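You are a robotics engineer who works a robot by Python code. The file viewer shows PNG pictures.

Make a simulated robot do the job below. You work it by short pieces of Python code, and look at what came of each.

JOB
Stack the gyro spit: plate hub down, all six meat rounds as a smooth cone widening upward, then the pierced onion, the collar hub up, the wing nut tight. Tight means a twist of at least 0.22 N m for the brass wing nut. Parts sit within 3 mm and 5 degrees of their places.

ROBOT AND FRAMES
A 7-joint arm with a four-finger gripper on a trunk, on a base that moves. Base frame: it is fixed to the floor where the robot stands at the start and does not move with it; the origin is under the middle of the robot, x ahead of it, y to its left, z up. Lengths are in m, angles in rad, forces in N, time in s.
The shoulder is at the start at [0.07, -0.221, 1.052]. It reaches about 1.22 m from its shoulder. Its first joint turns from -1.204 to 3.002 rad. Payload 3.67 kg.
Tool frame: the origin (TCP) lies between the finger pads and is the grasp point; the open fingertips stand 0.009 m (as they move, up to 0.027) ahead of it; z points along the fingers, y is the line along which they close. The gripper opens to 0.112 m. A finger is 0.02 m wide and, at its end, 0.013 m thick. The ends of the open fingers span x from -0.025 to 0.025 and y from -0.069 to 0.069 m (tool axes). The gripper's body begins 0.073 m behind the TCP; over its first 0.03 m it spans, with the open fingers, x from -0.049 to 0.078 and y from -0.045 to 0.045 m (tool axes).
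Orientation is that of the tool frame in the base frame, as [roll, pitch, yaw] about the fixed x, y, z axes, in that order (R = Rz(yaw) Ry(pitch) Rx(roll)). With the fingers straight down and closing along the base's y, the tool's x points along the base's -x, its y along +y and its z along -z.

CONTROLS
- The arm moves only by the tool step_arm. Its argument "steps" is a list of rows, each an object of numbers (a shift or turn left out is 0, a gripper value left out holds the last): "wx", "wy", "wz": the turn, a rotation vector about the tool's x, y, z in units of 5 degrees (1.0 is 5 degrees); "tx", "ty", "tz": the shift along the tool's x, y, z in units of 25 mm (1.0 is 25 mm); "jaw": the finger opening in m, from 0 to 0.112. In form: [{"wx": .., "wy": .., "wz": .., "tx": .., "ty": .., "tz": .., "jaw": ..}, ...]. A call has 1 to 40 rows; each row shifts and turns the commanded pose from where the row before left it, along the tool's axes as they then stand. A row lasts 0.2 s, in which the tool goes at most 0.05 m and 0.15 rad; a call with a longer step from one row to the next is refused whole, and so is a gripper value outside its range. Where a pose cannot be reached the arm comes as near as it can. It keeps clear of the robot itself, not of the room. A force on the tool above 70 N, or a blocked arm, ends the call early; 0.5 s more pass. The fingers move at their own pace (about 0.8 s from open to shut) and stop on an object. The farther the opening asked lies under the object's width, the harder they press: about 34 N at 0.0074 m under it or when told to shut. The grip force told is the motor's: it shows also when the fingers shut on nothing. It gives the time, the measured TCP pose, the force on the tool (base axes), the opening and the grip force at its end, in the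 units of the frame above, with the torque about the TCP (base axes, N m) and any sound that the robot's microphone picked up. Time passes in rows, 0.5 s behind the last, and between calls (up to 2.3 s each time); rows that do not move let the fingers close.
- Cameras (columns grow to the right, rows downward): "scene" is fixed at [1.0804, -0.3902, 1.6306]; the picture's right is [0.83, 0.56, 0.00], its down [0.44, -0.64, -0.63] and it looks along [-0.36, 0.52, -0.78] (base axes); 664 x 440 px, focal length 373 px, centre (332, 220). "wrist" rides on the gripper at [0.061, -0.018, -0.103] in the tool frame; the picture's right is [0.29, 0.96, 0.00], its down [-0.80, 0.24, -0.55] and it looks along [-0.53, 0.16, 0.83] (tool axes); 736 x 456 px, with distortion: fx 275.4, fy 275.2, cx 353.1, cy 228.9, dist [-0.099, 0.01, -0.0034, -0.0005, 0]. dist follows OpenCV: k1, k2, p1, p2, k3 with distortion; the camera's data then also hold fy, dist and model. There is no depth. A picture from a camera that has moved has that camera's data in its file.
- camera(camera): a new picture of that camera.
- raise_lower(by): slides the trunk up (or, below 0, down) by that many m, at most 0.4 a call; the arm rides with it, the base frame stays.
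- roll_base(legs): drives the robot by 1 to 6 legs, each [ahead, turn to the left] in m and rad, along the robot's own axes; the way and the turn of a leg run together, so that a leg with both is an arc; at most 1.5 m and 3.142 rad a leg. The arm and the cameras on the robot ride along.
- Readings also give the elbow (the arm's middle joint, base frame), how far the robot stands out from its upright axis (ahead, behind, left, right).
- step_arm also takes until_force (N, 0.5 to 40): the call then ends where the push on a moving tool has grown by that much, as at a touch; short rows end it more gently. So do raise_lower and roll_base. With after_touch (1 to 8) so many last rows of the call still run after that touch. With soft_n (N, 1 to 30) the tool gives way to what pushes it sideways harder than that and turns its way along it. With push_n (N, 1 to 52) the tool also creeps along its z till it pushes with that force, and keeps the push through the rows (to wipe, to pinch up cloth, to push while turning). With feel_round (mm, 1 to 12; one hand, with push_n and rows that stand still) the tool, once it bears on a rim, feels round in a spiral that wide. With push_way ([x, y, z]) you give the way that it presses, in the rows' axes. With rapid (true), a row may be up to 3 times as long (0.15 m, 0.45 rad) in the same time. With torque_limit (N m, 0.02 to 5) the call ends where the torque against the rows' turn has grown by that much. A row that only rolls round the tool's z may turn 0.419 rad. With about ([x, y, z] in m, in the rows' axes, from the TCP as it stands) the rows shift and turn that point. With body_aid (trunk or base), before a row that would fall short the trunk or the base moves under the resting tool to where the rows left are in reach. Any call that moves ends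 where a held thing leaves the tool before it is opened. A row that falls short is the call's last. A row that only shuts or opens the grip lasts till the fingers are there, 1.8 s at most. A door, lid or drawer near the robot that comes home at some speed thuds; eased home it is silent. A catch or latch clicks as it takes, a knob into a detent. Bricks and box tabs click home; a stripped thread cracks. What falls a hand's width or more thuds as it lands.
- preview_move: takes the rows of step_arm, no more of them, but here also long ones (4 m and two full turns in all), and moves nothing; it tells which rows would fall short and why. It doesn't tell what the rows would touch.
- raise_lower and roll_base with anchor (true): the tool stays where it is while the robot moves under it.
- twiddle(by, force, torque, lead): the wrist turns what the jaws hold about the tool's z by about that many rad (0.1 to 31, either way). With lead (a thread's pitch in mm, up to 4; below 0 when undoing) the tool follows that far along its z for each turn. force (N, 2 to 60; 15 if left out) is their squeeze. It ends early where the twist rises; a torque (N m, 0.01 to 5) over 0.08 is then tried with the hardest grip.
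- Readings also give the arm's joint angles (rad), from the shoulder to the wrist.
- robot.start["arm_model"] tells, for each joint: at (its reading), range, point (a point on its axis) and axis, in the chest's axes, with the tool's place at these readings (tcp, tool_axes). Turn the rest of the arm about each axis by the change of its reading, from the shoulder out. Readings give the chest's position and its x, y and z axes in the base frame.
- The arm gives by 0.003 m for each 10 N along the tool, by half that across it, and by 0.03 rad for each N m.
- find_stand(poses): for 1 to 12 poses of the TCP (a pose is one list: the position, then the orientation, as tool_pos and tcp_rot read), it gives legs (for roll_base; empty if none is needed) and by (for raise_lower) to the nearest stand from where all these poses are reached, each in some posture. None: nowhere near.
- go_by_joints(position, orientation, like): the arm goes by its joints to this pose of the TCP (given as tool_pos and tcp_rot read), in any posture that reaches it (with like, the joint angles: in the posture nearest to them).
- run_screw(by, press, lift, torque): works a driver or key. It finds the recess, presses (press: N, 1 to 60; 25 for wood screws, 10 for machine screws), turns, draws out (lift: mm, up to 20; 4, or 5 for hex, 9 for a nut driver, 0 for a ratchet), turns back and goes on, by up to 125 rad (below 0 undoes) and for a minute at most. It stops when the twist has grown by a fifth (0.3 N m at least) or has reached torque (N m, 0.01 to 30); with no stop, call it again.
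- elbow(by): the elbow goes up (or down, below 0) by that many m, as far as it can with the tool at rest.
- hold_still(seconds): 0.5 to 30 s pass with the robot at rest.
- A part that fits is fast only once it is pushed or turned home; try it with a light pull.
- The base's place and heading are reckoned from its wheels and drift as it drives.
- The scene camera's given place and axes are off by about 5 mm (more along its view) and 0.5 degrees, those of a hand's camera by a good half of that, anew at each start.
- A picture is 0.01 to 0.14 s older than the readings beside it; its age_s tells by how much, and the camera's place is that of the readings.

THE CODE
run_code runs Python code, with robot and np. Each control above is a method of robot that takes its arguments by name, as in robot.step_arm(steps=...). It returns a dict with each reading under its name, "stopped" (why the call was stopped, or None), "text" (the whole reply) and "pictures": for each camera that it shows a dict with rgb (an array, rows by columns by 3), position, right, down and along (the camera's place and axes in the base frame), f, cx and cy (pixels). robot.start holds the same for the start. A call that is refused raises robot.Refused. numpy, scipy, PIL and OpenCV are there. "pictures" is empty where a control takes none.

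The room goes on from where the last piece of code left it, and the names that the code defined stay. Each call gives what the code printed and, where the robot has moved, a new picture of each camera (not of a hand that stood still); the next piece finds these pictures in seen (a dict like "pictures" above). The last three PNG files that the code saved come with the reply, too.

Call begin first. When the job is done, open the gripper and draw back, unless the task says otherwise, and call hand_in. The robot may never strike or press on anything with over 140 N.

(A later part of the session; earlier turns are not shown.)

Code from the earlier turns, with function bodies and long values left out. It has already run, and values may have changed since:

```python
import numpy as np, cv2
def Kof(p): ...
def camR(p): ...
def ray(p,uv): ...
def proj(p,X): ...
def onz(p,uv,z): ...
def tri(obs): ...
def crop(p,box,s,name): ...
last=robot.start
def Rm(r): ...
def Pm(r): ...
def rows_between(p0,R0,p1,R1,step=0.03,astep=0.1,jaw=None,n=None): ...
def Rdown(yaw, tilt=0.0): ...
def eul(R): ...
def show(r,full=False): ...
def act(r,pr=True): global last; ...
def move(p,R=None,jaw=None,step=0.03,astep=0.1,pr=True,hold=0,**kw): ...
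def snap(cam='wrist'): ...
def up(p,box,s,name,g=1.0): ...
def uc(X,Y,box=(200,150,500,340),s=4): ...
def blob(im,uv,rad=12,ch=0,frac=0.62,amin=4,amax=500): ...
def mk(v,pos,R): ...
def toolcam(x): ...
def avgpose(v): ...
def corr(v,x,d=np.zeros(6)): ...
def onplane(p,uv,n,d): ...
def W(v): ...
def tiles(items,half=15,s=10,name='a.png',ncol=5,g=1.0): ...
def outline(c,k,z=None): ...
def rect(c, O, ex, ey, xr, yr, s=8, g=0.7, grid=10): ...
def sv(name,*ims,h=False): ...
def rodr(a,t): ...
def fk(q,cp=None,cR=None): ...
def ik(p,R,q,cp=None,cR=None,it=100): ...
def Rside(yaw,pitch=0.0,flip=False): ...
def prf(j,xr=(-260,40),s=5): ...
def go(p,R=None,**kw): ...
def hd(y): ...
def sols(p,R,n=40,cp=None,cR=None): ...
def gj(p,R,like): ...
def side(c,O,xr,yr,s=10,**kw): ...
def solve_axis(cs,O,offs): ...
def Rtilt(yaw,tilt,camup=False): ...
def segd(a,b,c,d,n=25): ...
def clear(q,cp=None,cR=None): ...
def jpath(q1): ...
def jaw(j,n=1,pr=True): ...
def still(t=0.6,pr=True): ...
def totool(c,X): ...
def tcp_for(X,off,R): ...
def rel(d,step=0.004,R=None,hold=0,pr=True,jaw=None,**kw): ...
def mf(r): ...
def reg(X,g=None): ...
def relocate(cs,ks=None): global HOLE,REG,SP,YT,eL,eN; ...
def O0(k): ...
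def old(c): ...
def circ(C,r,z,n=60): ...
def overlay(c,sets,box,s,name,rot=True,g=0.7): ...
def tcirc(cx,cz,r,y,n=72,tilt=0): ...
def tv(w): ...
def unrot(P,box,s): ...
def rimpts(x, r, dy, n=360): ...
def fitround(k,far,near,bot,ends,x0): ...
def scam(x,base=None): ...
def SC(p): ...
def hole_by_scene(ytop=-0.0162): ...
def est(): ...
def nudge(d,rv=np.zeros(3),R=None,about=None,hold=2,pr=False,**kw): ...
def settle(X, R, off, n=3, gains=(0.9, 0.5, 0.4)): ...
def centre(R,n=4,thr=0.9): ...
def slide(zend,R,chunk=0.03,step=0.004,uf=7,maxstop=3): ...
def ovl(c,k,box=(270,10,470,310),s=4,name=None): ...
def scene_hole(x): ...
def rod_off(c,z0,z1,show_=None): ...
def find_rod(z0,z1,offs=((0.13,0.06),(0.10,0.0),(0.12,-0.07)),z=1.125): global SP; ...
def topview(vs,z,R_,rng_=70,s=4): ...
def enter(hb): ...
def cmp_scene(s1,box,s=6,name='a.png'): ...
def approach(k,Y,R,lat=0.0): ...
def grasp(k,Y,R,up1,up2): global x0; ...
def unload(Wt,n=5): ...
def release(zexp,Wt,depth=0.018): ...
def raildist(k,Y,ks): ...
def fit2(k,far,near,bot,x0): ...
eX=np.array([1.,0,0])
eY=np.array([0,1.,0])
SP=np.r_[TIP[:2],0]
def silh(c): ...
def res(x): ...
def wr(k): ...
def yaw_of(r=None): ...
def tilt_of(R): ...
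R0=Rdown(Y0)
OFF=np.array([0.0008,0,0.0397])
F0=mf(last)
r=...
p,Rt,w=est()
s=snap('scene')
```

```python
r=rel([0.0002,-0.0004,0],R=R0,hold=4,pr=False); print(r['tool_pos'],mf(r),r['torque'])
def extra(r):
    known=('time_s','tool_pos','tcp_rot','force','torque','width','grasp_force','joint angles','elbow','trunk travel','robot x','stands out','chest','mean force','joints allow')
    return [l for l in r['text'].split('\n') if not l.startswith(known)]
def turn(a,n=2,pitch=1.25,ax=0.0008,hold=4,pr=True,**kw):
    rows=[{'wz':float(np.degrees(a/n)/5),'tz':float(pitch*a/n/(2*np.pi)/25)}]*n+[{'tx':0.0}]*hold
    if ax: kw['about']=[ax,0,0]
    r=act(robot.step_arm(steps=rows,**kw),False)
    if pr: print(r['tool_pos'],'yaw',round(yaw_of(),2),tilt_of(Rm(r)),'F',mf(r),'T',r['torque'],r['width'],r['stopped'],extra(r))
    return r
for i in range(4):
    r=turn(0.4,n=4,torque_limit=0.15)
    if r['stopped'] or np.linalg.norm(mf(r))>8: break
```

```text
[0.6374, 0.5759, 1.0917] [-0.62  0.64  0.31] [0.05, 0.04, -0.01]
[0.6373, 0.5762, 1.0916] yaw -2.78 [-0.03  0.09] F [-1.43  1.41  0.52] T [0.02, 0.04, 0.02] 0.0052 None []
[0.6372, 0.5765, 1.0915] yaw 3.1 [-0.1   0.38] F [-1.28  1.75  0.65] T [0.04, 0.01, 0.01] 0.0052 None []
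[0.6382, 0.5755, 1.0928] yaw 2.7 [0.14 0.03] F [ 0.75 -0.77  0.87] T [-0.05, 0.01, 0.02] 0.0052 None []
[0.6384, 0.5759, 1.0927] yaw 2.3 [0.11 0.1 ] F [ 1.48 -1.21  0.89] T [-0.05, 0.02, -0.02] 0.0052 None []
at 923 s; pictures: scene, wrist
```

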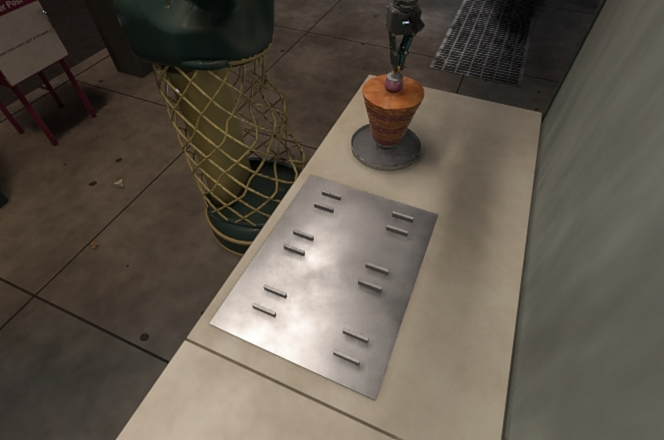

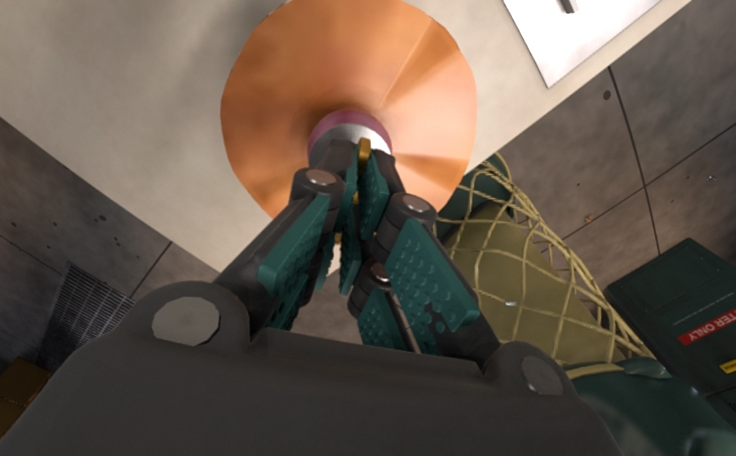

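```python
r=rel([0,0,-0.0006],R=Rm(last),hold=4,pr=False); print(r['tool_pos'],mf(r),r['torque'])
for i in range(9):
    r=turn(0.4,n=4,torque_limit=0.15)
    if r['stopped'] or np.linalg.norm(mf(r))>9: break
print(last['text'])
```

```text
[0.6384, 0.5759, 1.0927] [ 1.17 -1.72  0.67] [-0.03, -0.05, -0.04]
[0.6384, 0.5766, 1.0903] yaw 1.9 [0.21 0.01] F [0.07 0.18 1.05] T [0.05, 0.04, 0.03] 0.0052 None []
[0.6387, 0.5767, 1.0903] yaw 1.5 [ 0.09 -0.01] F [ 0.86 -1.15  0.87] T [-0.08, -0.03, 0.01] 0.0052 None []
[0.6398, 0.5775, 1.0918] yaw 1.1 [ 0.03 -0.02] F [-0.6   0.6   0.46] T [0.03, 0.03, 0.03] 0.0052 None []
[0.64, 0.5773, 1.0917] yaw 0.7 [0.06 0.02] F [ 0.85 -2.19  2.87] T [-0.07, -0.01, 0.0] 0.0052 None []
[0.6405, 0.5777, 1.0915] yaw 0.3 [-0.15  0.29] F [-0.57  0.54  0.44] T [0.04, 0.06, 0.0] 0.0052 None []
[0.6404, 0.5773, 1.0914] yaw -0.1 [0.13 0.19] F [1.97 1.67 0.46] T [0.01, -0.01, 0.03] 0.0052 None []
[0.6396, 0.577, 1.0921] yaw -0.5 [0.07 0.  ] F [ 2.71 -0.67  0.6 ] T [0.04, -0.02, -0.01] 0.0052 None []
[0.6394, 0.5767, 1.0921] yaw -0.9 [0.08 0.14] F [ 0.24 -0.92  0.56] T [-0.06, 0.01, 0.02] 0.0052 None []
[0.6399, 0.5754, 1.0905] yaw -1.3 [0.02 0.06] F [ 1.82 -3.31  1.17] T [-0.08, -0.05, 0.02] 0.0052 None []
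time_s: 939.7
tool_pos: [0.6399, 0.5754, 1.0905]
tcp_rot: [3.141, -0.001, 1.845]
force: [2.1, -3.4, 0.7]
mean force: [1.82, -3.31, 1.17]
torque: [-0.08, -0.05, 0.02]
width: 0.0052
grasp_force: 32.7
joint angles: [2.567, -0.024, 0.152, 2.079, -0.138, -0.492, 1.915]
elbow: [0.422, 0.4322, 1.7176]
joints allow a turn about the tool's z of: [1.222, -5.76]
trunk travel left (down, up): [-0.75, 0.09]
robot x, y, heading: [-0.0034, 0.4925, 0.353]
stands out: [0.699, 0.28, 0.3, 0.3]
chest position: [-0.0051, 0.4892, 1.3022]
chest axes: [[0.9379, 0.3468, -0.0001], [-0.3468, 0.9379, 0.0006], [0.0003, -0.0005, 1.0]]
at 940 s; pictures: scene, wrist
```

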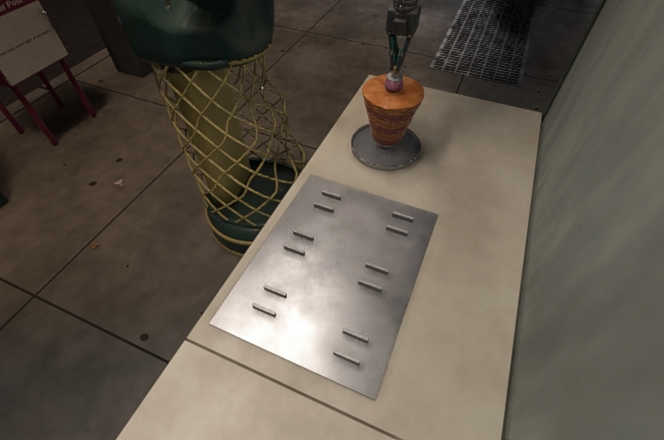

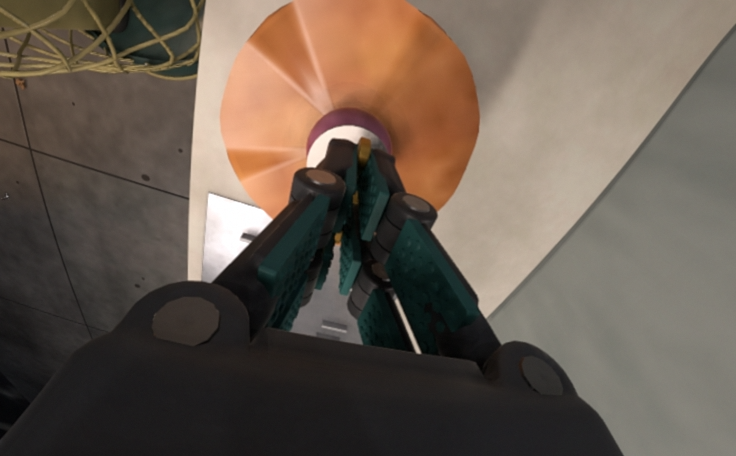

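```python
R=Rm(last)
print(centre(R))
for i in range(5):
    r=rel([0,0,0.0006],R=R,step=0.001,hold=4,pr=False)
    print(r['tool_pos'],mf(r),r['torque'],r['width'],r['stopped'],extra(r))
    if mf(r)[2]<-3: break
npull=i+1
p,Rt,w=est(); print(p,p+Rt@OFF)
s=snap('scene'); crop(s,(365,30,430,110),8,'a.png')
```

```text
[-0.63 -0.43  0.82]
[0.6399, 0.5754, 1.0905] [-0.81  0.67  0.66] [-0.03, 0.03, 0.0] 0.0052 None []
[0.64, 0.5753, 1.0905] [-2.73  2.69 -2.32] [0.12, 0.04, -0.05] 0.0052 None []
[0.64, 0.5753, 1.0905] [-2.39  3.32 -4.64] [0.06, 0.08, -0.02] 0.0052 None []
[0.6394 0.5758 1.0909] [0.6392 0.5767 1.0512]
at 944 s; pictures: scene, wrist, a.png
```

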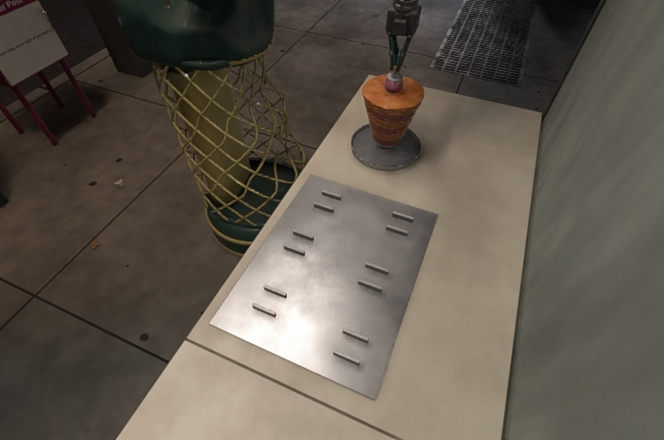

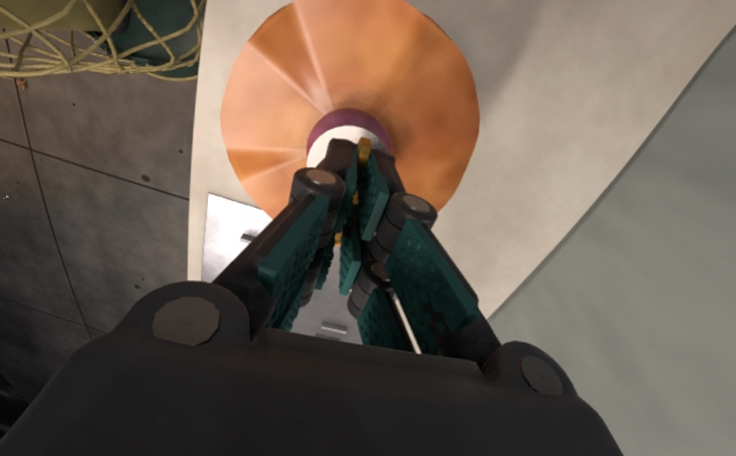

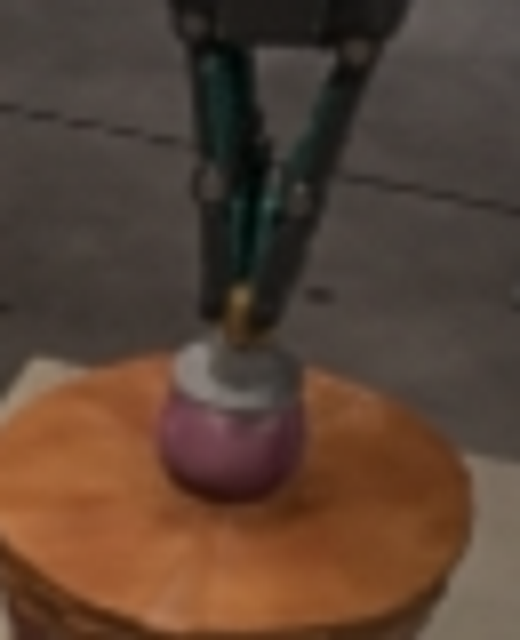

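```python
r=rel([0,0,-0.0012],R=R,step=0.001,hold=4,pr=False); print(mf(r))
print(centre(R))
YW=yaw_of(); print('wing yaw',YW)
jaw(0.012,2)
rel([0,0,0.0015],R=R,hold=1,pr=False)
jaw(0.08,2)
p,Rt,w=est(); print(p,tilt_of(Rt))
crop(w,(280,80,440,220),5,'a.png')
sv('b.png',rect(w,np.r_[SP[:2],1.063],eX,eY,(-40,40),(-40,40),s=6),rect(w,np.r_[SP[:2],1.077],eX,eY,(-40,40),(-40,40),s=6),h=True)
```

```text
[-1.47  1.04 -2.57]
[-1.02  0.02 -2.38]
wing yaw -1.2995926535897933
t 950.6 pos [0.6395, 0.5756, 1.0928] rot [3.14, 0.001, 1.842] F [0.6, -0.5, 0.9] T [0.0, -0.01, 0.01] w 0.0123 0.0 stop None
    mean force: [-0.38, 0.06, -0.71]
    joints allow a turn about the tool's z of: [1.222, -5.76]
t 952.1 pos [0.6399, 0.575, 1.0939] rot [-3.142, -0.001, 1.842] F [0.5, -0.9, 0.3] T [0.01, 0.03, -0.01] w 0.08 0.1 stop None
    mean force: [0.04, 0.19, 0.17]
    joints allow a turn about the tool's z of: [1.222, -5.76]
[0.6393 0.5754 1.0936] [-0.05  0.14]
at 952 s; pictures: scene, wrist, a.png, b.png
```

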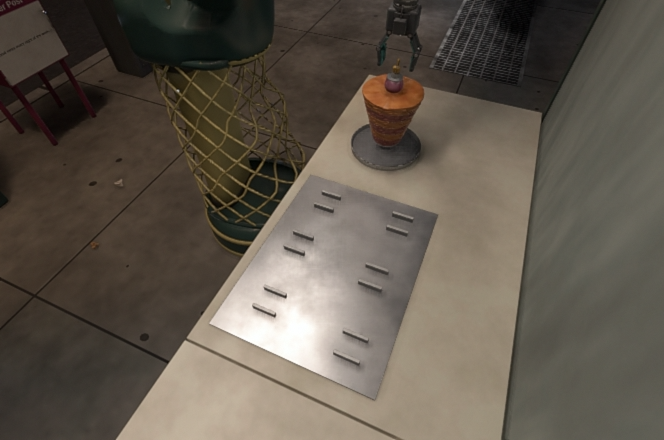

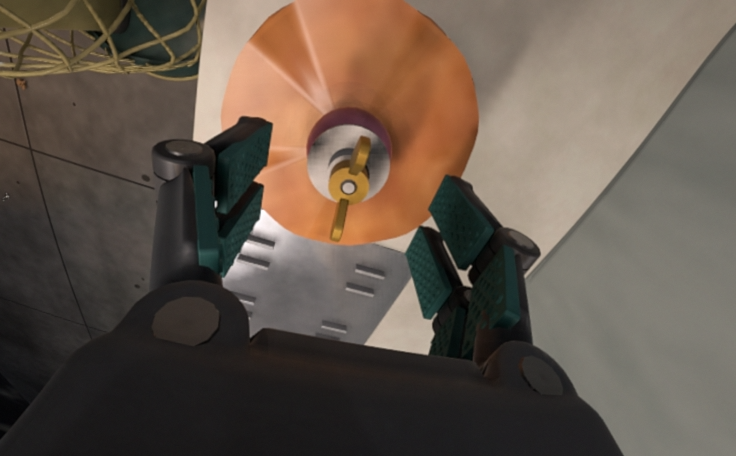

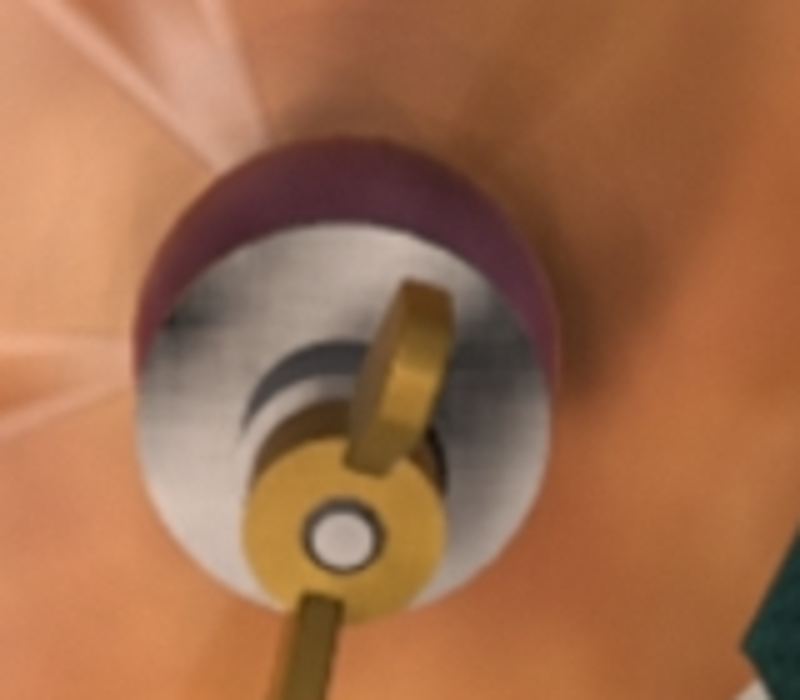

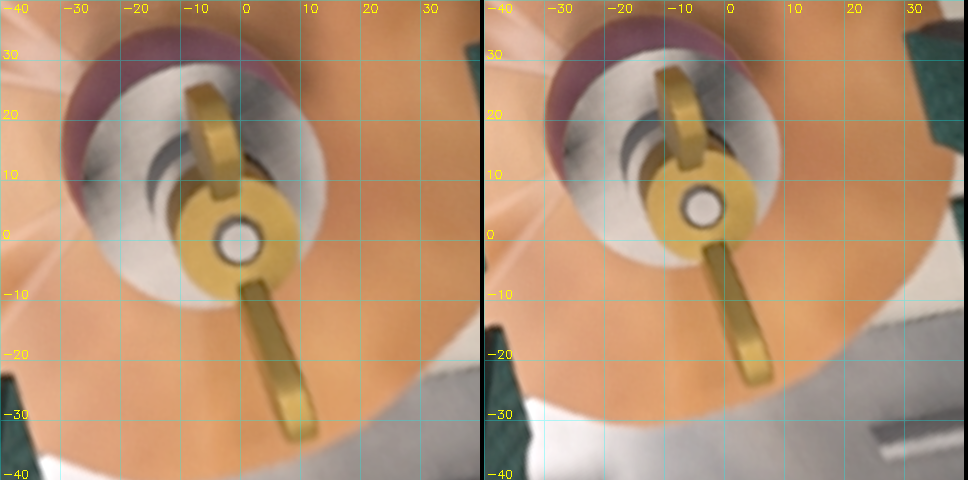

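```python
def back(a):
    n=int(np.ceil(abs(a)/0.3))
    return act(robot.step_arm(steps=[{'wz':float(-np.degrees(a/n)/5)}]*n+[{'tx':0.0}]),False)
def pinch(yaw,z):
    R=Rdown(yaw)
    settle(np.r_[SP[:2],z+0.0015-0.03],R,np.array([0,0,0.03]),n=2,gains=(0.8,0.4))
    jaw(0.03,1,False); jaw(0.012,2,False); 
    r=rel([0,0,-0.0015],R=R,hold=3,pr=False); print(' pre',r['tool_pos'],mf(r))
    r=jaw(0.0,4,False); print(' pinched',r['tool_pos'],'F',mf(r),'T',r['torque'],r['width'],r['grasp_force'],extra(r))
    print(' centred',centre(R,n=3,thr=1.5),last['torque'])
back(np.pi)
pinch(YW+np.pi,1.0912)
for i in range(4):
    r=turn(np.pi/4,n=10,ax=0,torque_limit=0.12)
    if r['stopped'] or np.linalg.norm(mf(r))>9: break
```

```text
settle err mm [ 0.9  0.4 -0.8] deg [-0.06 -0.13 -0.07]
 pre [0.6396, 0.5752, 1.0911] [ 0.43 -0.12  0.38]
 pinched [0.6395, 0.5747, 1.0908] F [ 0.69 -1.14  0.31] T [0.01, 0.0, 0.0] 0.0052 32.4 []
 centred [ 0.69 -1.14  0.31] [0.01, 0.0, 0.0]
[0.6389, 0.5761, 1.0903] yaw 1.06 [-0.09 -0.08] F [-0.02 -1.99  0.08] T [-0.01, -0.02, 0.03] 0.0052 None []
[0.6386, 0.5765, 1.0902] yaw 0.27 [-0.11  0.18] F [-1.65  1.18  0.04] T [-0.01, 0.01, 0.0] 0.0052 None []
[0.6376, 0.5777, 1.0911] yaw -0.51 [-0.08  0.21] F [ 0.73  3.   -0.06] T [0.02, -0.05, 0.0] 0.0052 None []
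[0.6381, 0.5781, 1.091] yaw -1.3 [-0.2   0.18] F [ 0.74  2.88 -0.11] T [-0.04, 0.0, 0.05] 0.0052 None []
at 972 s; pictures: scene, wrist
```

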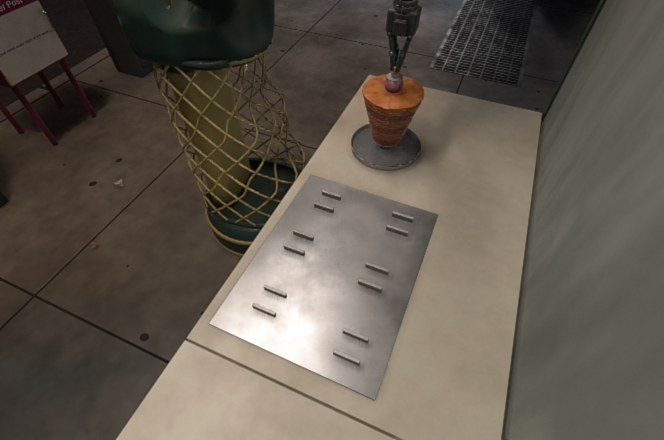

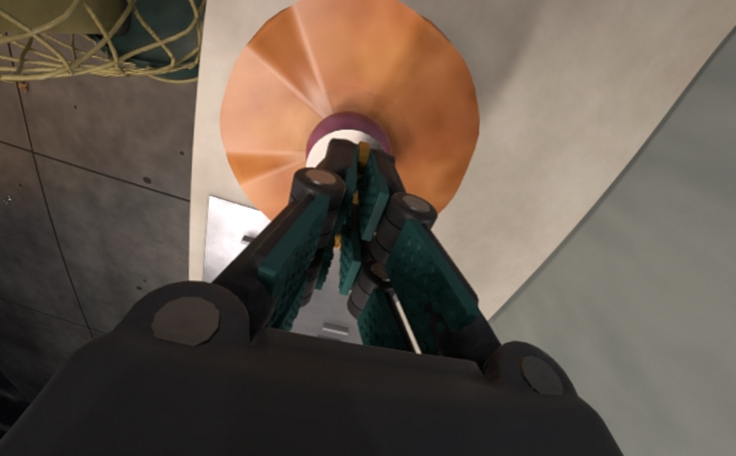

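```python
nutviews=[]
def release():
    R=Rm(last); centre(R,n=2,thr=1.8)
    jaw(0.012,2,False); rel([0,0,0.0015],R=R,hold=1,pr=False); jaw(0.08,2,False)
    p,Rt,w=est(); nutviews.append(w); return w
def stroke(z,ya=None):
    global YW
    YW=yaw_of(); release(); back(np.pi); pinch(YW+np.pi,z)
    for i in range(4):
        r=turn(np.pi/4,n=10,ax=0,torque_limit=0.12)
        if r['stopped'] or np.linalg.norm(mf(r))>9 or abs(r['torque'][2])>0.09: return False
    return True
ZN=1.0912
for k in range(2):
    ZN-=0.0006
    if not stroke(ZN): break
sv('a.png',*[rect(w,np.r_[SP[:2],1.063],eX,eY,(-35,35),(-35,35),s=6) for w in nutviews[-2:]],h=True)
```

```text
settle err mm [ 0.3 -0.6 -0.3] deg [ 0.02 -0.28 -0.36]
 pre [0.6393, 0.576, 1.0909] [0.03 0.   0.02]
 pinched [0.6395, 0.5756, 1.0904] F [ 1.09 -0.11  0.07] T [0.0, -0.01, -0.01] 0.0052 32.6 []
 centred [ 1.09 -0.11  0.07] [0.0, -0.01, -0.01]
[0.6392, 0.5756, 1.0902] yaw 1.06 [ 0.36 -0.01] F [ 3.    1.2  -0.04] T [-0.03, -0.03, -0.01] 0.0052 None []
[0.6391, 0.5757, 1.0901] yaw 0.26 [0.2  0.15] F [ 1.86  2.9  -0.01] T [0.07, 0.04, -0.01] 0.0052 None []
[0.6391, 0.5759, 1.0899] yaw -0.52 [0.36 0.16] F [ 2.99  1.11 -0.02] T [0.01, -0.06, 0.05] 0.0052 None []
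[0.6395, 0.5766, 1.0901] yaw -1.31 [ 0.42 -0.12] F [ 1.57  3.04 -0.13] T [-0.01, -0.03, 0.02] 0.0052 None []
settle err mm [-0.1  0.1 -0.2] deg [ 0.01  0.03 -0.21]
 pre [0.6385, 0.576, 1.091] [ 0.    0.13 -0.18]
 pinched [0.639, 0.5759, 1.0908] F [ 0.09  0.65 -0.21] T [0.02, -0.04, -0.03] 0.0051 32.7 []
 centred [ 0.09  0.65 -0.21] [0.02, -0.04, -0.03]
[0.6384, 0.5759, 1.0906] yaw 1.04 [-0.02  0.14] F [-1.06  1.41  1.  ] T [-0.01, 0.03, 0.0] 0.0051 None []
[0.638, 0.5764, 1.0905] yaw 0.26 [0.18 0.2 ] F [-5.13  2.07  0.36] T [0.01, 0.08, 0.02] 0.0051 None []
[0.6377, 0.576, 1.0881] yaw -0.53 [0.27 0.35] F [-2.83  4.26  0.01] T [0.02, 0.01, 0.01] 0.0051 None []
[0.6382, 0.5764, 1.088] yaw -1.31 [0.17 0.16] F [-1.19  5.47 -0.16] T [0.0, 0.02, 0.02] 0.0051 None []
at 1020 s; pictures: scene, wrist, a.png
```

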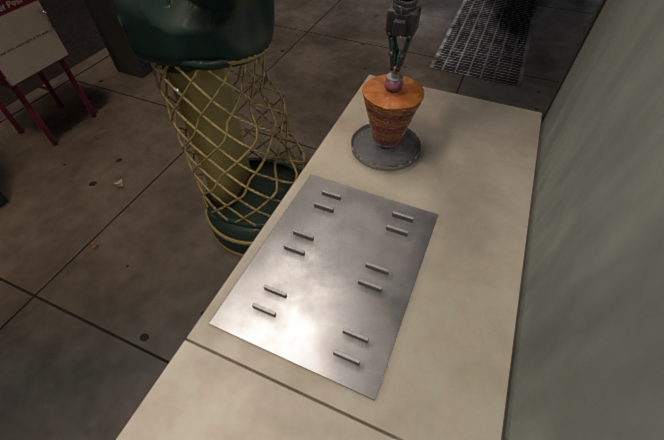

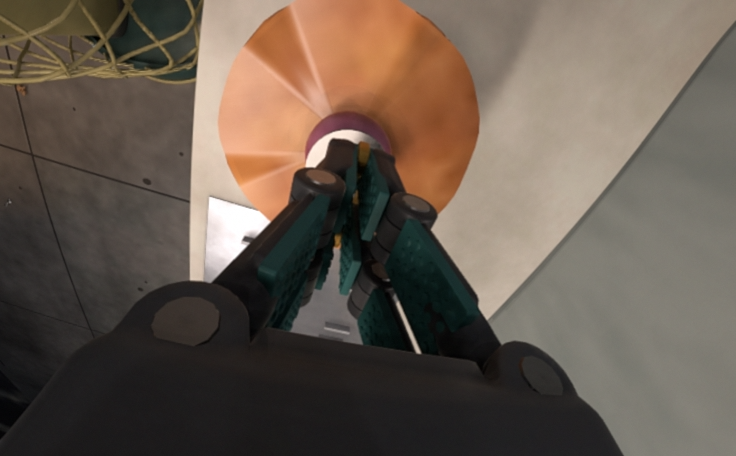

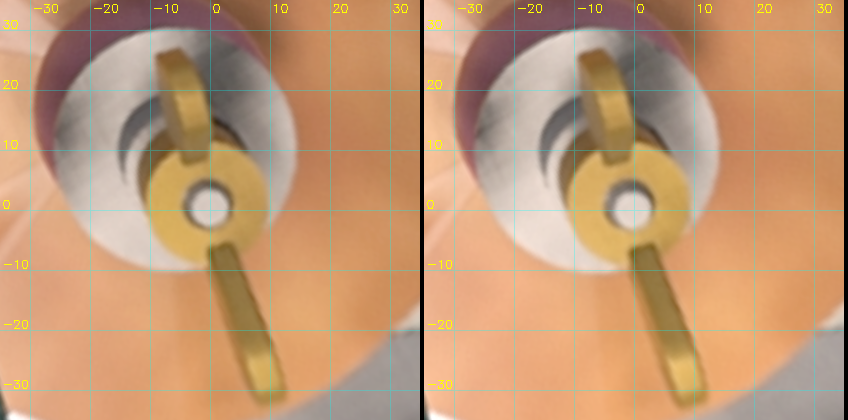

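```python
SP0=SP.copy(); SP=SP0+np.array([0,0.0005,0])
def stroke(z):
    global YW
    YW=yaw_of(); release(); back(np.pi); pinch(YW+np.pi,z)
    for i in range(4):
        r=turn(np.pi/4,n=12,ax=0,torque_limit=0.12)
        if r['stopped'] or np.linalg.norm(mf(r))>9 or abs(r['torque'][2])>0.09: return False
        centre(Rm(last),n=1,thr=2.5)
    return True
for k in range(2):
    ZN-=0.0006
    if not stroke(ZN): break
sv('a.png',*[rect(w,np.r_[SP0[:2],1.063],eX,eY,(-35,35),(-35,35),s=6) for w in nutviews[-2:]],h=True)
```

```text
settle err mm [-0.2 -1.5  1. ] deg [-0.01  0.2  -0.37]
 pre [0.6389, 0.575, 1.0902] [ 0.04  0.01 -0.18]
 pinched [0.6399, 0.5756, 1.0887] F [ 0.43  0.52 -0.05] T [0.02, 0.0, -0.01] 0.005 32.1 []
 centred [ 0.43  0.52 -0.05] [0.02, 0.0, -0.01]
[0.6396, 0.5756, 1.0886] yaw 1.04 [-0.09  0.25] F [-1.45  0.86  0.06] T [0.0, -0.01, -0.01] 0.005 None []
[0.6394, 0.5758, 1.0884] yaw 0.25 [-0.15  0.12] F [-1.75  1.51 -0.05] T [-0.01, 0.01, 0.01] 0.005 None []
[0.6394, 0.5761, 1.0883] yaw -0.53 [0.1  0.05] F [-0.25 -1.13  0.08] T [-0.09, 0.01, 0.0] 0.005 None []
[0.6376, 0.5771, 1.0892] yaw -1.32 [-0.01  0.17] F [ 0.81  2.24 -0.05] T [0.03, -0.02, 0.02] 0.005 None []
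settle err mm [ 1.  -0.5 -1.3] deg [-0.    0.02 -0.07]
 pre [0.6401, 0.5775, 1.088] [ 0.04 -0.09  0.05]
 pinched [0.6398, 0.5778, 1.0878] F [-0.51 -0.85  0.07] T [0.04, 0.06, -0.01] 0.005 32.3 []
 centred [-0.51 -0.85  0.07] [0.04, 0.06, -0.01]
[0.6399, 0.5778, 1.0877] yaw 1.04 [-0.02  0.15] F [2.73 0.54 0.53] T [0.02, -0.01, 0.02] 0.005 None []
[0.64, 0.5776, 1.0875] yaw 0.25 [-0.01  0.03] F [-0.95  0.05 -0.18] T [-0.02, 0.0, -0.06] 0.005 None []
[0.6385, 0.5763, 1.0885] yaw -0.53 [-0.15 -0.15] F [-1.67 -3.94 -0.24] T [-0.09, 0.02, 0.04] 0.005 None []
[0.6382, 0.576, 1.0884] yaw -1.32 [0.06 0.13] F [1.61 1.99 0.  ] T [0.01, -0.04, -0.01] 0.005 None []
at 1075 s; pictures: scene, wrist, a.png
```

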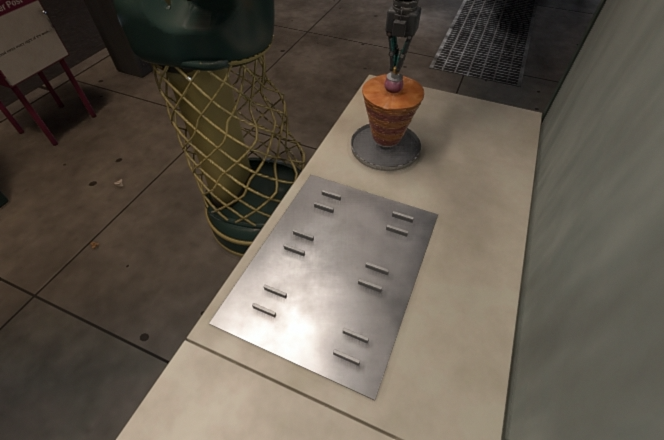

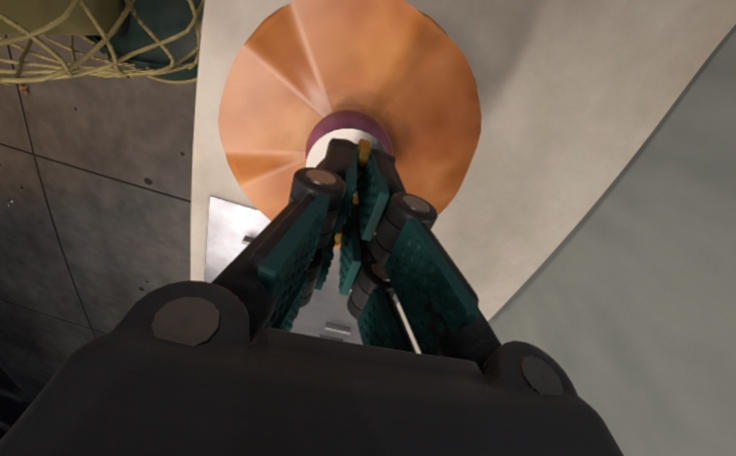

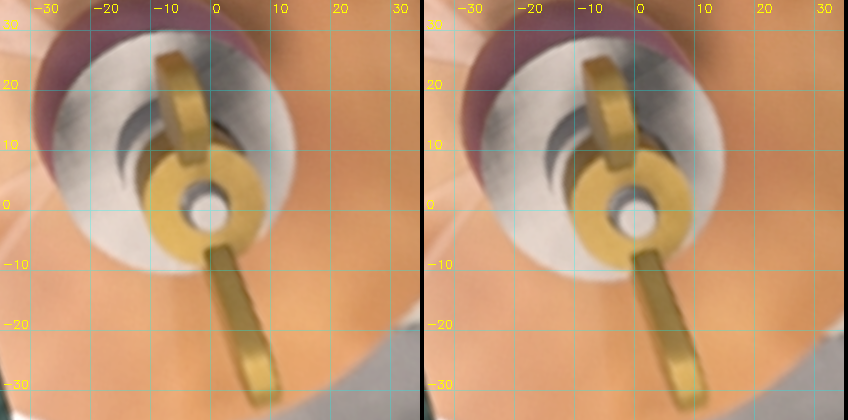

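```python
for k in range(2):
    ZN-=0.0005
    if not stroke(ZN): break
sv('a.png',*[rect(w,np.r_[SP0[:2],1.063],eX,eY,(-35,35),(-35,35),s=6) for w in nutviews[-2:]],h=True)
print(last['text'])
```

```text
settle err mm [ 0.3  1.3 -0.7] deg [0.01 0.07 0.12]
 pre [0.6393, 0.5775, 1.0881] [-0.16  0.14 -0.1 ]
 pinched [0.6386, 0.5765, 1.0885] F [1.25 0.49 0.53] T [0.06, -0.02, 0.0] 0.0051 32.5 []
 centred [1.25 0.49 0.53] [0.06, -0.02, 0.0]
[0.6388, 0.5765, 1.0883] yaw 1.05 [-0.08  0.05] F [ 0.31 -2.34 -0.23] T [-0.01, -0.04, 0.02] 0.0051 None []
[0.639, 0.5763, 1.0882] yaw 0.26 [-0.04  0.14] F [-1.84  0.3  -0.05] T [0.03, -0.04, 0.0] 0.0051 None []
[0.6389, 0.5761, 1.088] yaw -0.52 [0.05 0.21] F [-1.42 -0.13 -0.16] T [0.03, 0.08, 0.03] 0.0051 None []
[0.6387, 0.5778, 1.0866] yaw -1.31 [0.17 0.16] F [ 0.32 -3.19  0.1 ] T [-0.02, -0.02, 0.01] 0.0051 None []
settle err mm [ 0.6 -0.9  0.2] deg [0.1  0.01 0.19]
 pre [0.6393, 0.5753, 1.0881] [ 0.07 -0.26 -0.11]
 pinched [0.6393, 0.5755, 1.0879] F [ 0.75 -0.79  0.11] T [0.02, -0.05, -0.03] 0.0051 32.6 []
 centred [ 0.75 -0.79  0.11] [0.02, -0.05, -0.03]
[0.6393, 0.5755, 1.0878] yaw 1.05 [-0.05  0.1 ] F [-0.23 -1.91 -0.17] T [-0.01, 0.02, -0.01] 0.0051 None []
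[0.6392, 0.5756, 1.0877] yaw 0.68 [0.07 0.01] F [ 0.5 -2.7  0.9] T [-0.05, -0.04, -0.11] 0.0051 stopped in row 7: the torque grew by the amount asked; the commanded pose is now the measured one ['stopped in row 7: the torque grew by the amount asked; the commanded pose is now the measured one']
time_s: 1117.6
tool_pos: [0.6392, 0.5756, 1.0877]
tcp_rot: [-3.141, 0.001, -2.461]
force: [0.5, -2.7, 0.9]
torque: [-0.05, -0.04, -0.11]
width: 0.0051
grasp_force: 32.2
joint angles: [2.419, 0.396, 0.483, 2.079, -0.972, -0.75, 0.641]
elbow: [0.5271, 0.2522, 1.6451]
joints allow a turn about the tool's z of: [3.491, -3.84]
trunk travel left (down, up): [-0.75, 0.09]
robot x, y, heading: [-0.0034, 0.4925, 0.353]
stands out: [0.703, 0.28, 0.3, 0.496]
chest position: [-0.0069, 0.4882, 1.3031]
chest axes: [[0.938, 0.3468, -0.0001], [-0.3468, 0.938, 0.0006], [0.0003, -0.0005, 1.0]]
stopped in row 7: the torque grew by the amount asked; the commanded pose is now the measured one
at 1118 s; pictures: scene, wrist, a.png
```

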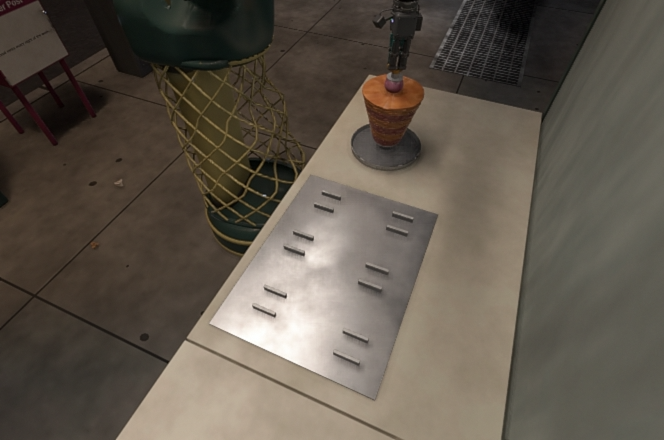

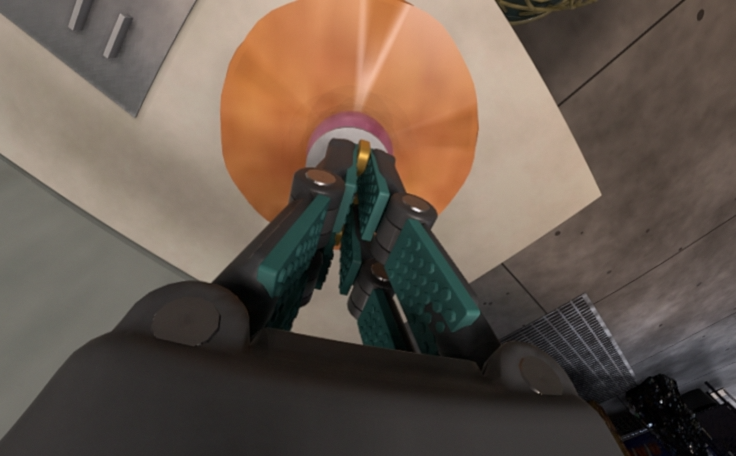

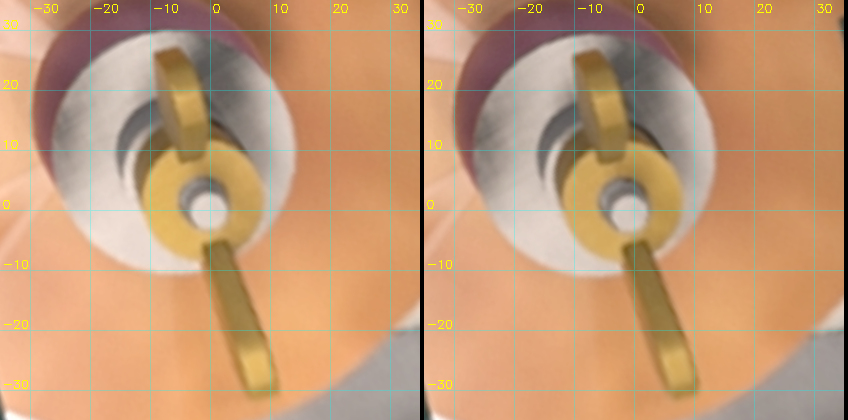

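```python
sPre=snap('scene'); wPre=est()[2]
print(centre(Rm(last),n=2,thr=1.5),last['torque'])
def tq(n=3):
    T=[]
    for i in range(n):
        still(0.5,False); T.append(last['torque'])
    return np.mean(T,0).round(3)
print(tq())
for i in range(8):
    r=turn(0.015,n=2,ax=0,hold=2,pr=False)
    T=tq(2); print(round(yaw_of(),3),'T',r['torque'],T,'F',mf(last),last['width'],extra(r),r['stopped'])
    if T[2]>0.24 or r['torque'][2]>0.28: break
```

```text
[-1.04  0.46  0.59] [0.05, 0.0, -0.03]
[ 0.007  0.01  -0.013]
0.669 T [-0.01, 0.02, 0.09] [0.01 0.05 0.06] F [-1.33  1.3   0.3 ] 0.0051 [] None
0.658 T [-0.03, 0.03, 0.09] [0.005 0.03  0.08 ] F [-1.96  0.89 -0.22] 0.0051 [] None
0.637 T [0.01, 0.08, 0.14] [0.01  0.025 0.06 ] F [-1.93  1.25 -0.07] 0.0051 [] None
0.629 T [0.06, 0.01, 0.12] [ 0.03 -0.02  0.07] F [-2.11  0.98 -0.24] 0.0051 [] None
0.609 T [0.01, 0.01, 0.11] [-0.025 -0.01   0.085] F [-1.52  1.04  0.23] 0.0051 [] None
0.596 T [-0.01, 0.0, 0.11] [0.02 0.02 0.06] F [-0.9   1.    0.71] 0.0051 [] None
0.575 T [-0.01, 0.03, 0.13] [0.025 0.01  0.07 ] F [1.06 2.9  0.6 ] 0.0051 [] None
0.563 T [0.02, -0.01, 0.11] [0.02 0.02 0.08] F [1.11 3.24 0.49] 0.0051 [] None
at 1136 s; pictures: scene, wrist
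```

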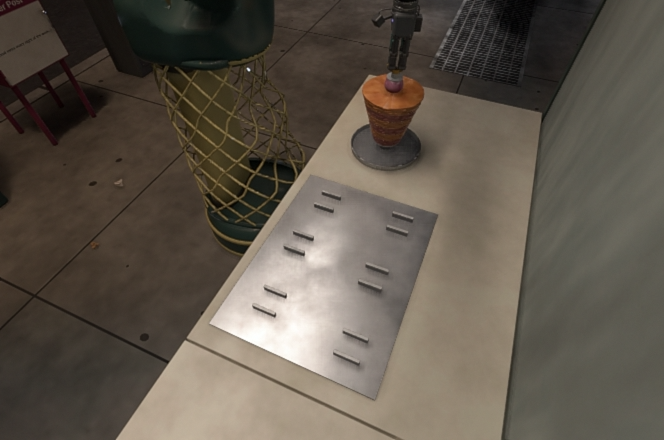

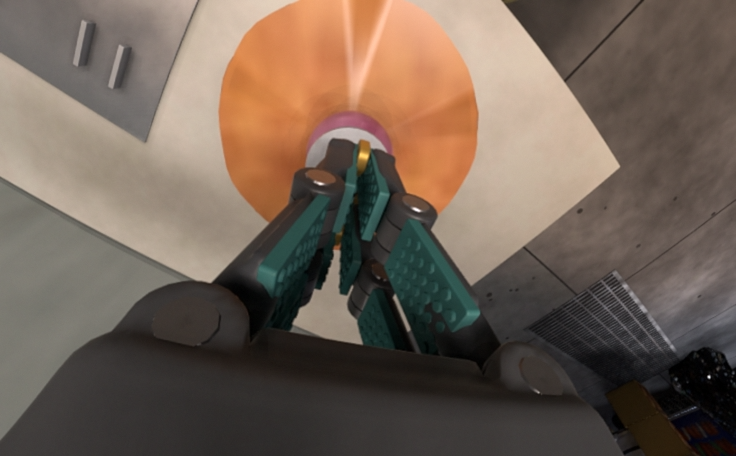

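```python
for i in range(8):
    r=turn(0.1,n=4,ax=0,hold=0,pr=False,torque_limit=0.36)
    y=yaw_of(); T=tq(1); print(round(y,3),'T',r['torque'],T,'F',mf(last),last['width'],extra(r))
    if r['stopped'] or r['torque'][2]>0.27: break
    centre(Rm(last),n=1,thr=2.5)
w=est()[2]
sv('a.png',rect(wPre,np.r_[SP0[:2],0.988],eX,eY,(-110,110),(-110,110),s=2,grid=50),rect(w,np.r_[SP0[:2],0.988],eX,eY,(-110,110),(-110,110),s=2,grid=50),h=True)
```

```text
0.47 T [0.04, 0.01, 0.17] [-0.02  0.06  0.11] F [-0.72  0.81  0.58] 0.0051 []
0.369 T [0.01, -0.03, 0.18] [0.06 0.04 0.12] F [-1.31  1.19  0.22] 0.0051 []
0.27 T [0.04, -0.01, 0.19] [0.01 0.01 0.14] F [-1.14  0.48  0.25] 0.0051 []
0.17 T [0.0, 0.02, 0.2] [0.02 0.   0.14] F [-1.01  0.74  0.53] 0.0051 []
0.069 T [0.01, -0.02, 0.2] [0.01 0.   0.09] F [-1.28  1.05  0.15] 0.0051 []
-0.028 T [-0.02, 0.04, 0.24] [-0.02 -0.04  0.13] F [-0.65  1.3   0.3 ] 0.0051 []
-0.127 T [-0.04, 0.02, 0.23] [ 0.04 -0.06  0.14] F [-1.19  0.68  0.41] 0.0051 []
-0.226 T [-0.04, 0.04, 0.3] [ 0.02 -0.03  0.17] F [-1.13  0.9   0.7 ] 0.0051 []
at 1149 s; pictures: scene, wrist, a.png
```

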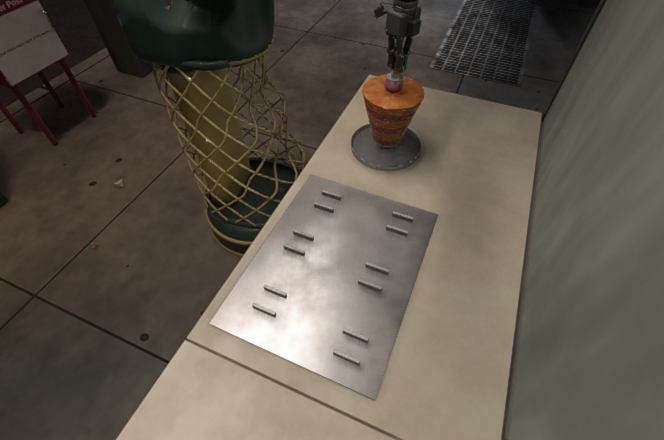

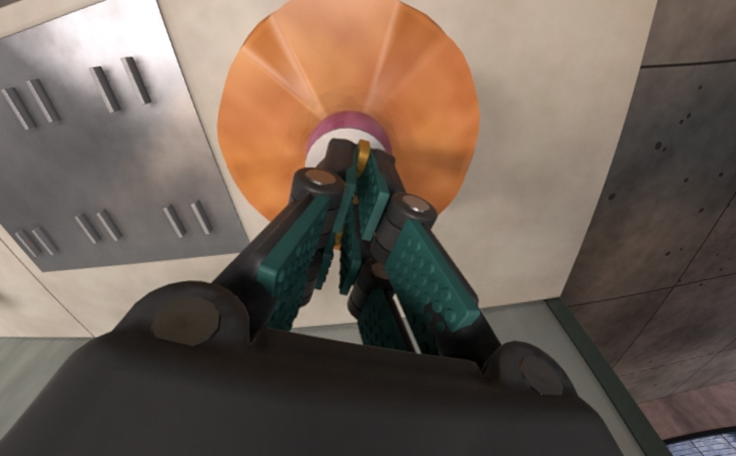

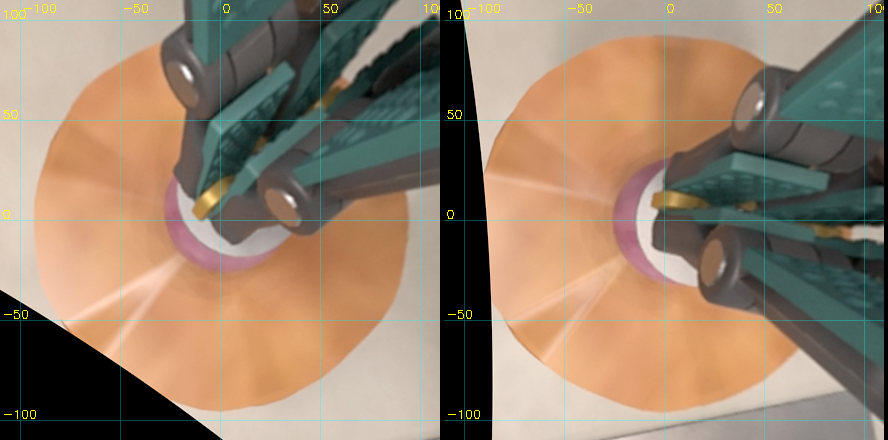

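```python
for i in range(6):
    r=turn(0.1,n=4,ax=0,hold=0,pr=False,torque_limit=0.42)
    y=yaw_of(); T=tq(1); print(round(y,3),'T',r['torque'],T,'F',mf(last),last['width'],extra(r))
    if r['stopped'] or (r['torque'][2]>0.335 and i>=2): break
    centre(Rm(last),n=1,thr=2.5)
w=est()[2]
sv('a.png',rect(wPre,np.r_[SP0[:2],0.988],eX,eY,(-110,110),(-110,110),s=2,grid=50),rect(w,np.r_[SP0[:2],0.988],eX,eY,(-110,110),(-110,110),s=2,grid=50),h=True)
```

```text
-0.327 T [0.03, 0.11, 0.29] [ 0.   -0.01  0.19] F [-0.59  1.92  0.11] 0.0051 []
-0.423 T [-0.03, 0.02, 0.29] [ 0.02 -0.02  0.17] F [-0.78  0.46  0.31] 0.0051 []
-0.527 T [0.03, 0.05, 0.27] [-0.01 -0.02  0.16] F [-1.44  0.82  0.43] 0.0051 []
-0.624 T [-0.02, 0.0, 0.33] [-0.01 -0.04  0.19] F [-1.13  0.25  0.68] 0.0051 []
-0.726 T [0.0, 0.01, 0.32] [-0.01 -0.03  0.19] F [-1.55  1.23  0.04] 0.0051 []
-0.824 T [-0.01, -0.01, 0.37] [-0.05  0.03  0.2 ] F [-1.72  0.5  -0.02] 0.0051 []
at 1158 s; pictures: scene, wrist, a.png
```

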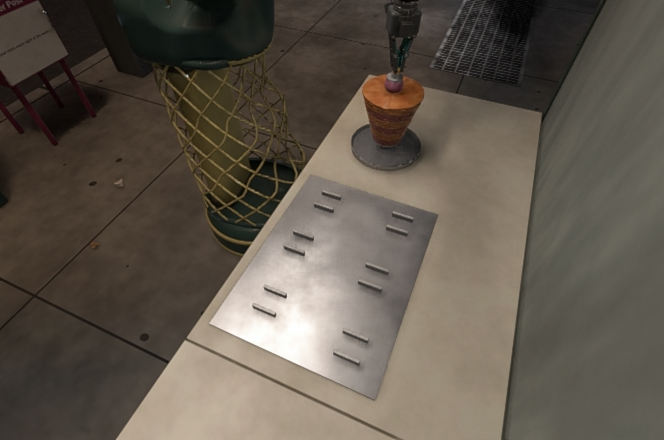

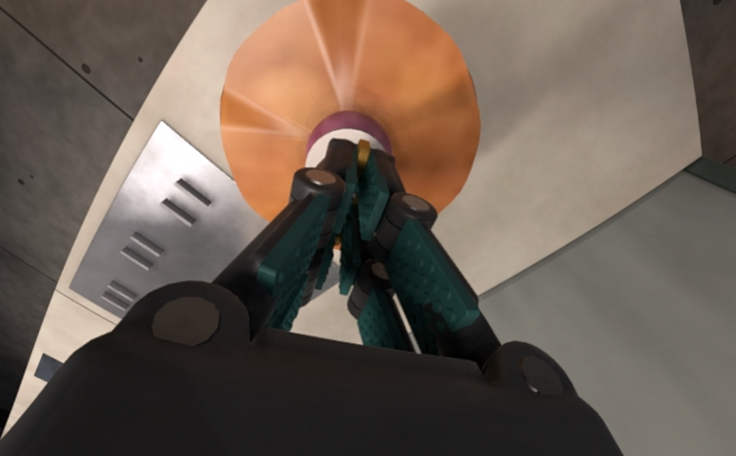

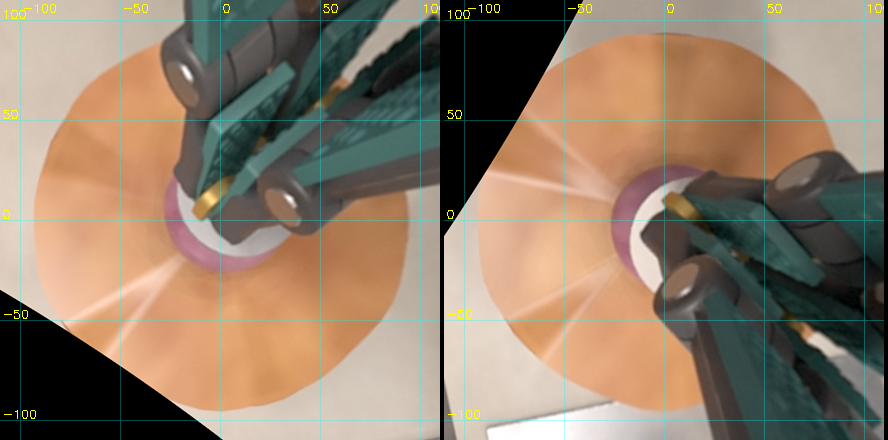

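```python
print(tq(3),yaw_of())
for i in range(4):
    r=turn(-0.006,n=1,ax=0,hold=2,pr=False); T=tq(2); print(round(yaw_of(),3),r['torque'],T)
    if T[2]<0.04: break
y0=yaw_of(); T0=T
r=turn(0.10,n=20,ax=0,hold=0,pr=True,torque_limit=0.30)
print('turned',y0-yaw_of(),T0)
```

```text
[ 0.01  -0.003  0.14 ] -0.8335926535897933
-0.83 [0.17, 0.19, -0.08] [ 0.19   0.165 -0.065]
[0.6394, 0.5756, 1.0876] yaw -0.84 [-0.31  0.03] F [-1.3 -0.9  0.6] T [0.02, 0.02, 0.01] 0.0051 stopped in row 4: the torque grew by the amount asked; the commanded pose is now the measured one ['stopped in row 4: the torque grew by the amount asked; the commanded pose is now the measured one']
turned 0.008000000000000007 [ 0.19   0.165 -0.065]
at 1163 s; pictures: scene, wrist
```

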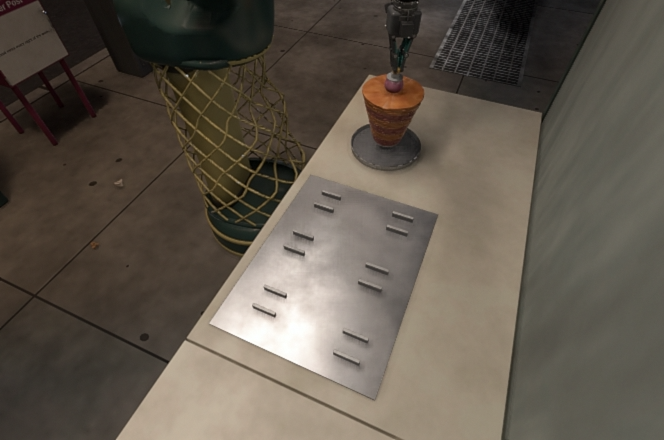

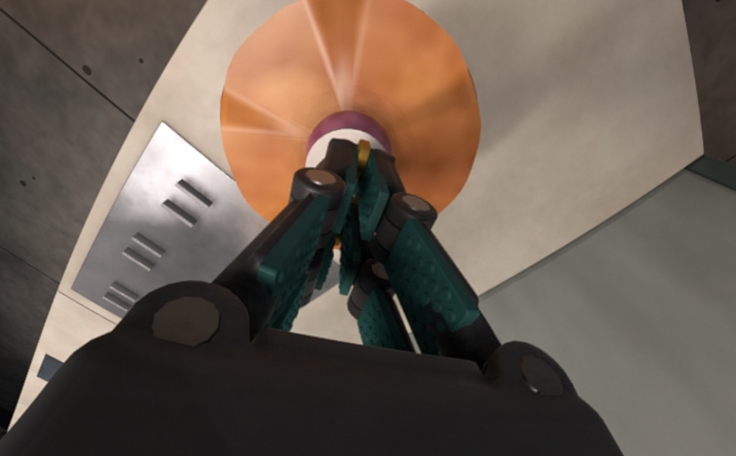

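```python
T0=tq(3); y0=yaw_of(); print(T0,y0,mf(last))
r=turn(0.12,n=24,ax=0,hold=0,pr=True,torque_limit=0.31)
print('turned',y0-yaw_of(),T0, tq(2), mf(last))
```

```text
[0.06  0.007 0.01 ] -0.8375926535897934 [-1.08  0.34  0.65]
[0.6395, 0.5755, 1.0876] yaw -0.86 [-0.26  0.16] F [-1.   0.8  1.1] T [0.05, 0.02, 0.0] 0.0051 stopped in row 8: the torque grew by the amount asked; the commanded pose is now the measured one ['stopped in row 8: the torque grew by the amount asked; the commanded pose is now the measured one']
turned 0.017999999999999794 [0.06  0.007 0.01 ] [0.02  0.035 0.02 ] [-1.27  0.84  0.7 ]
at 1168 s; pictures: scene, wrist
```

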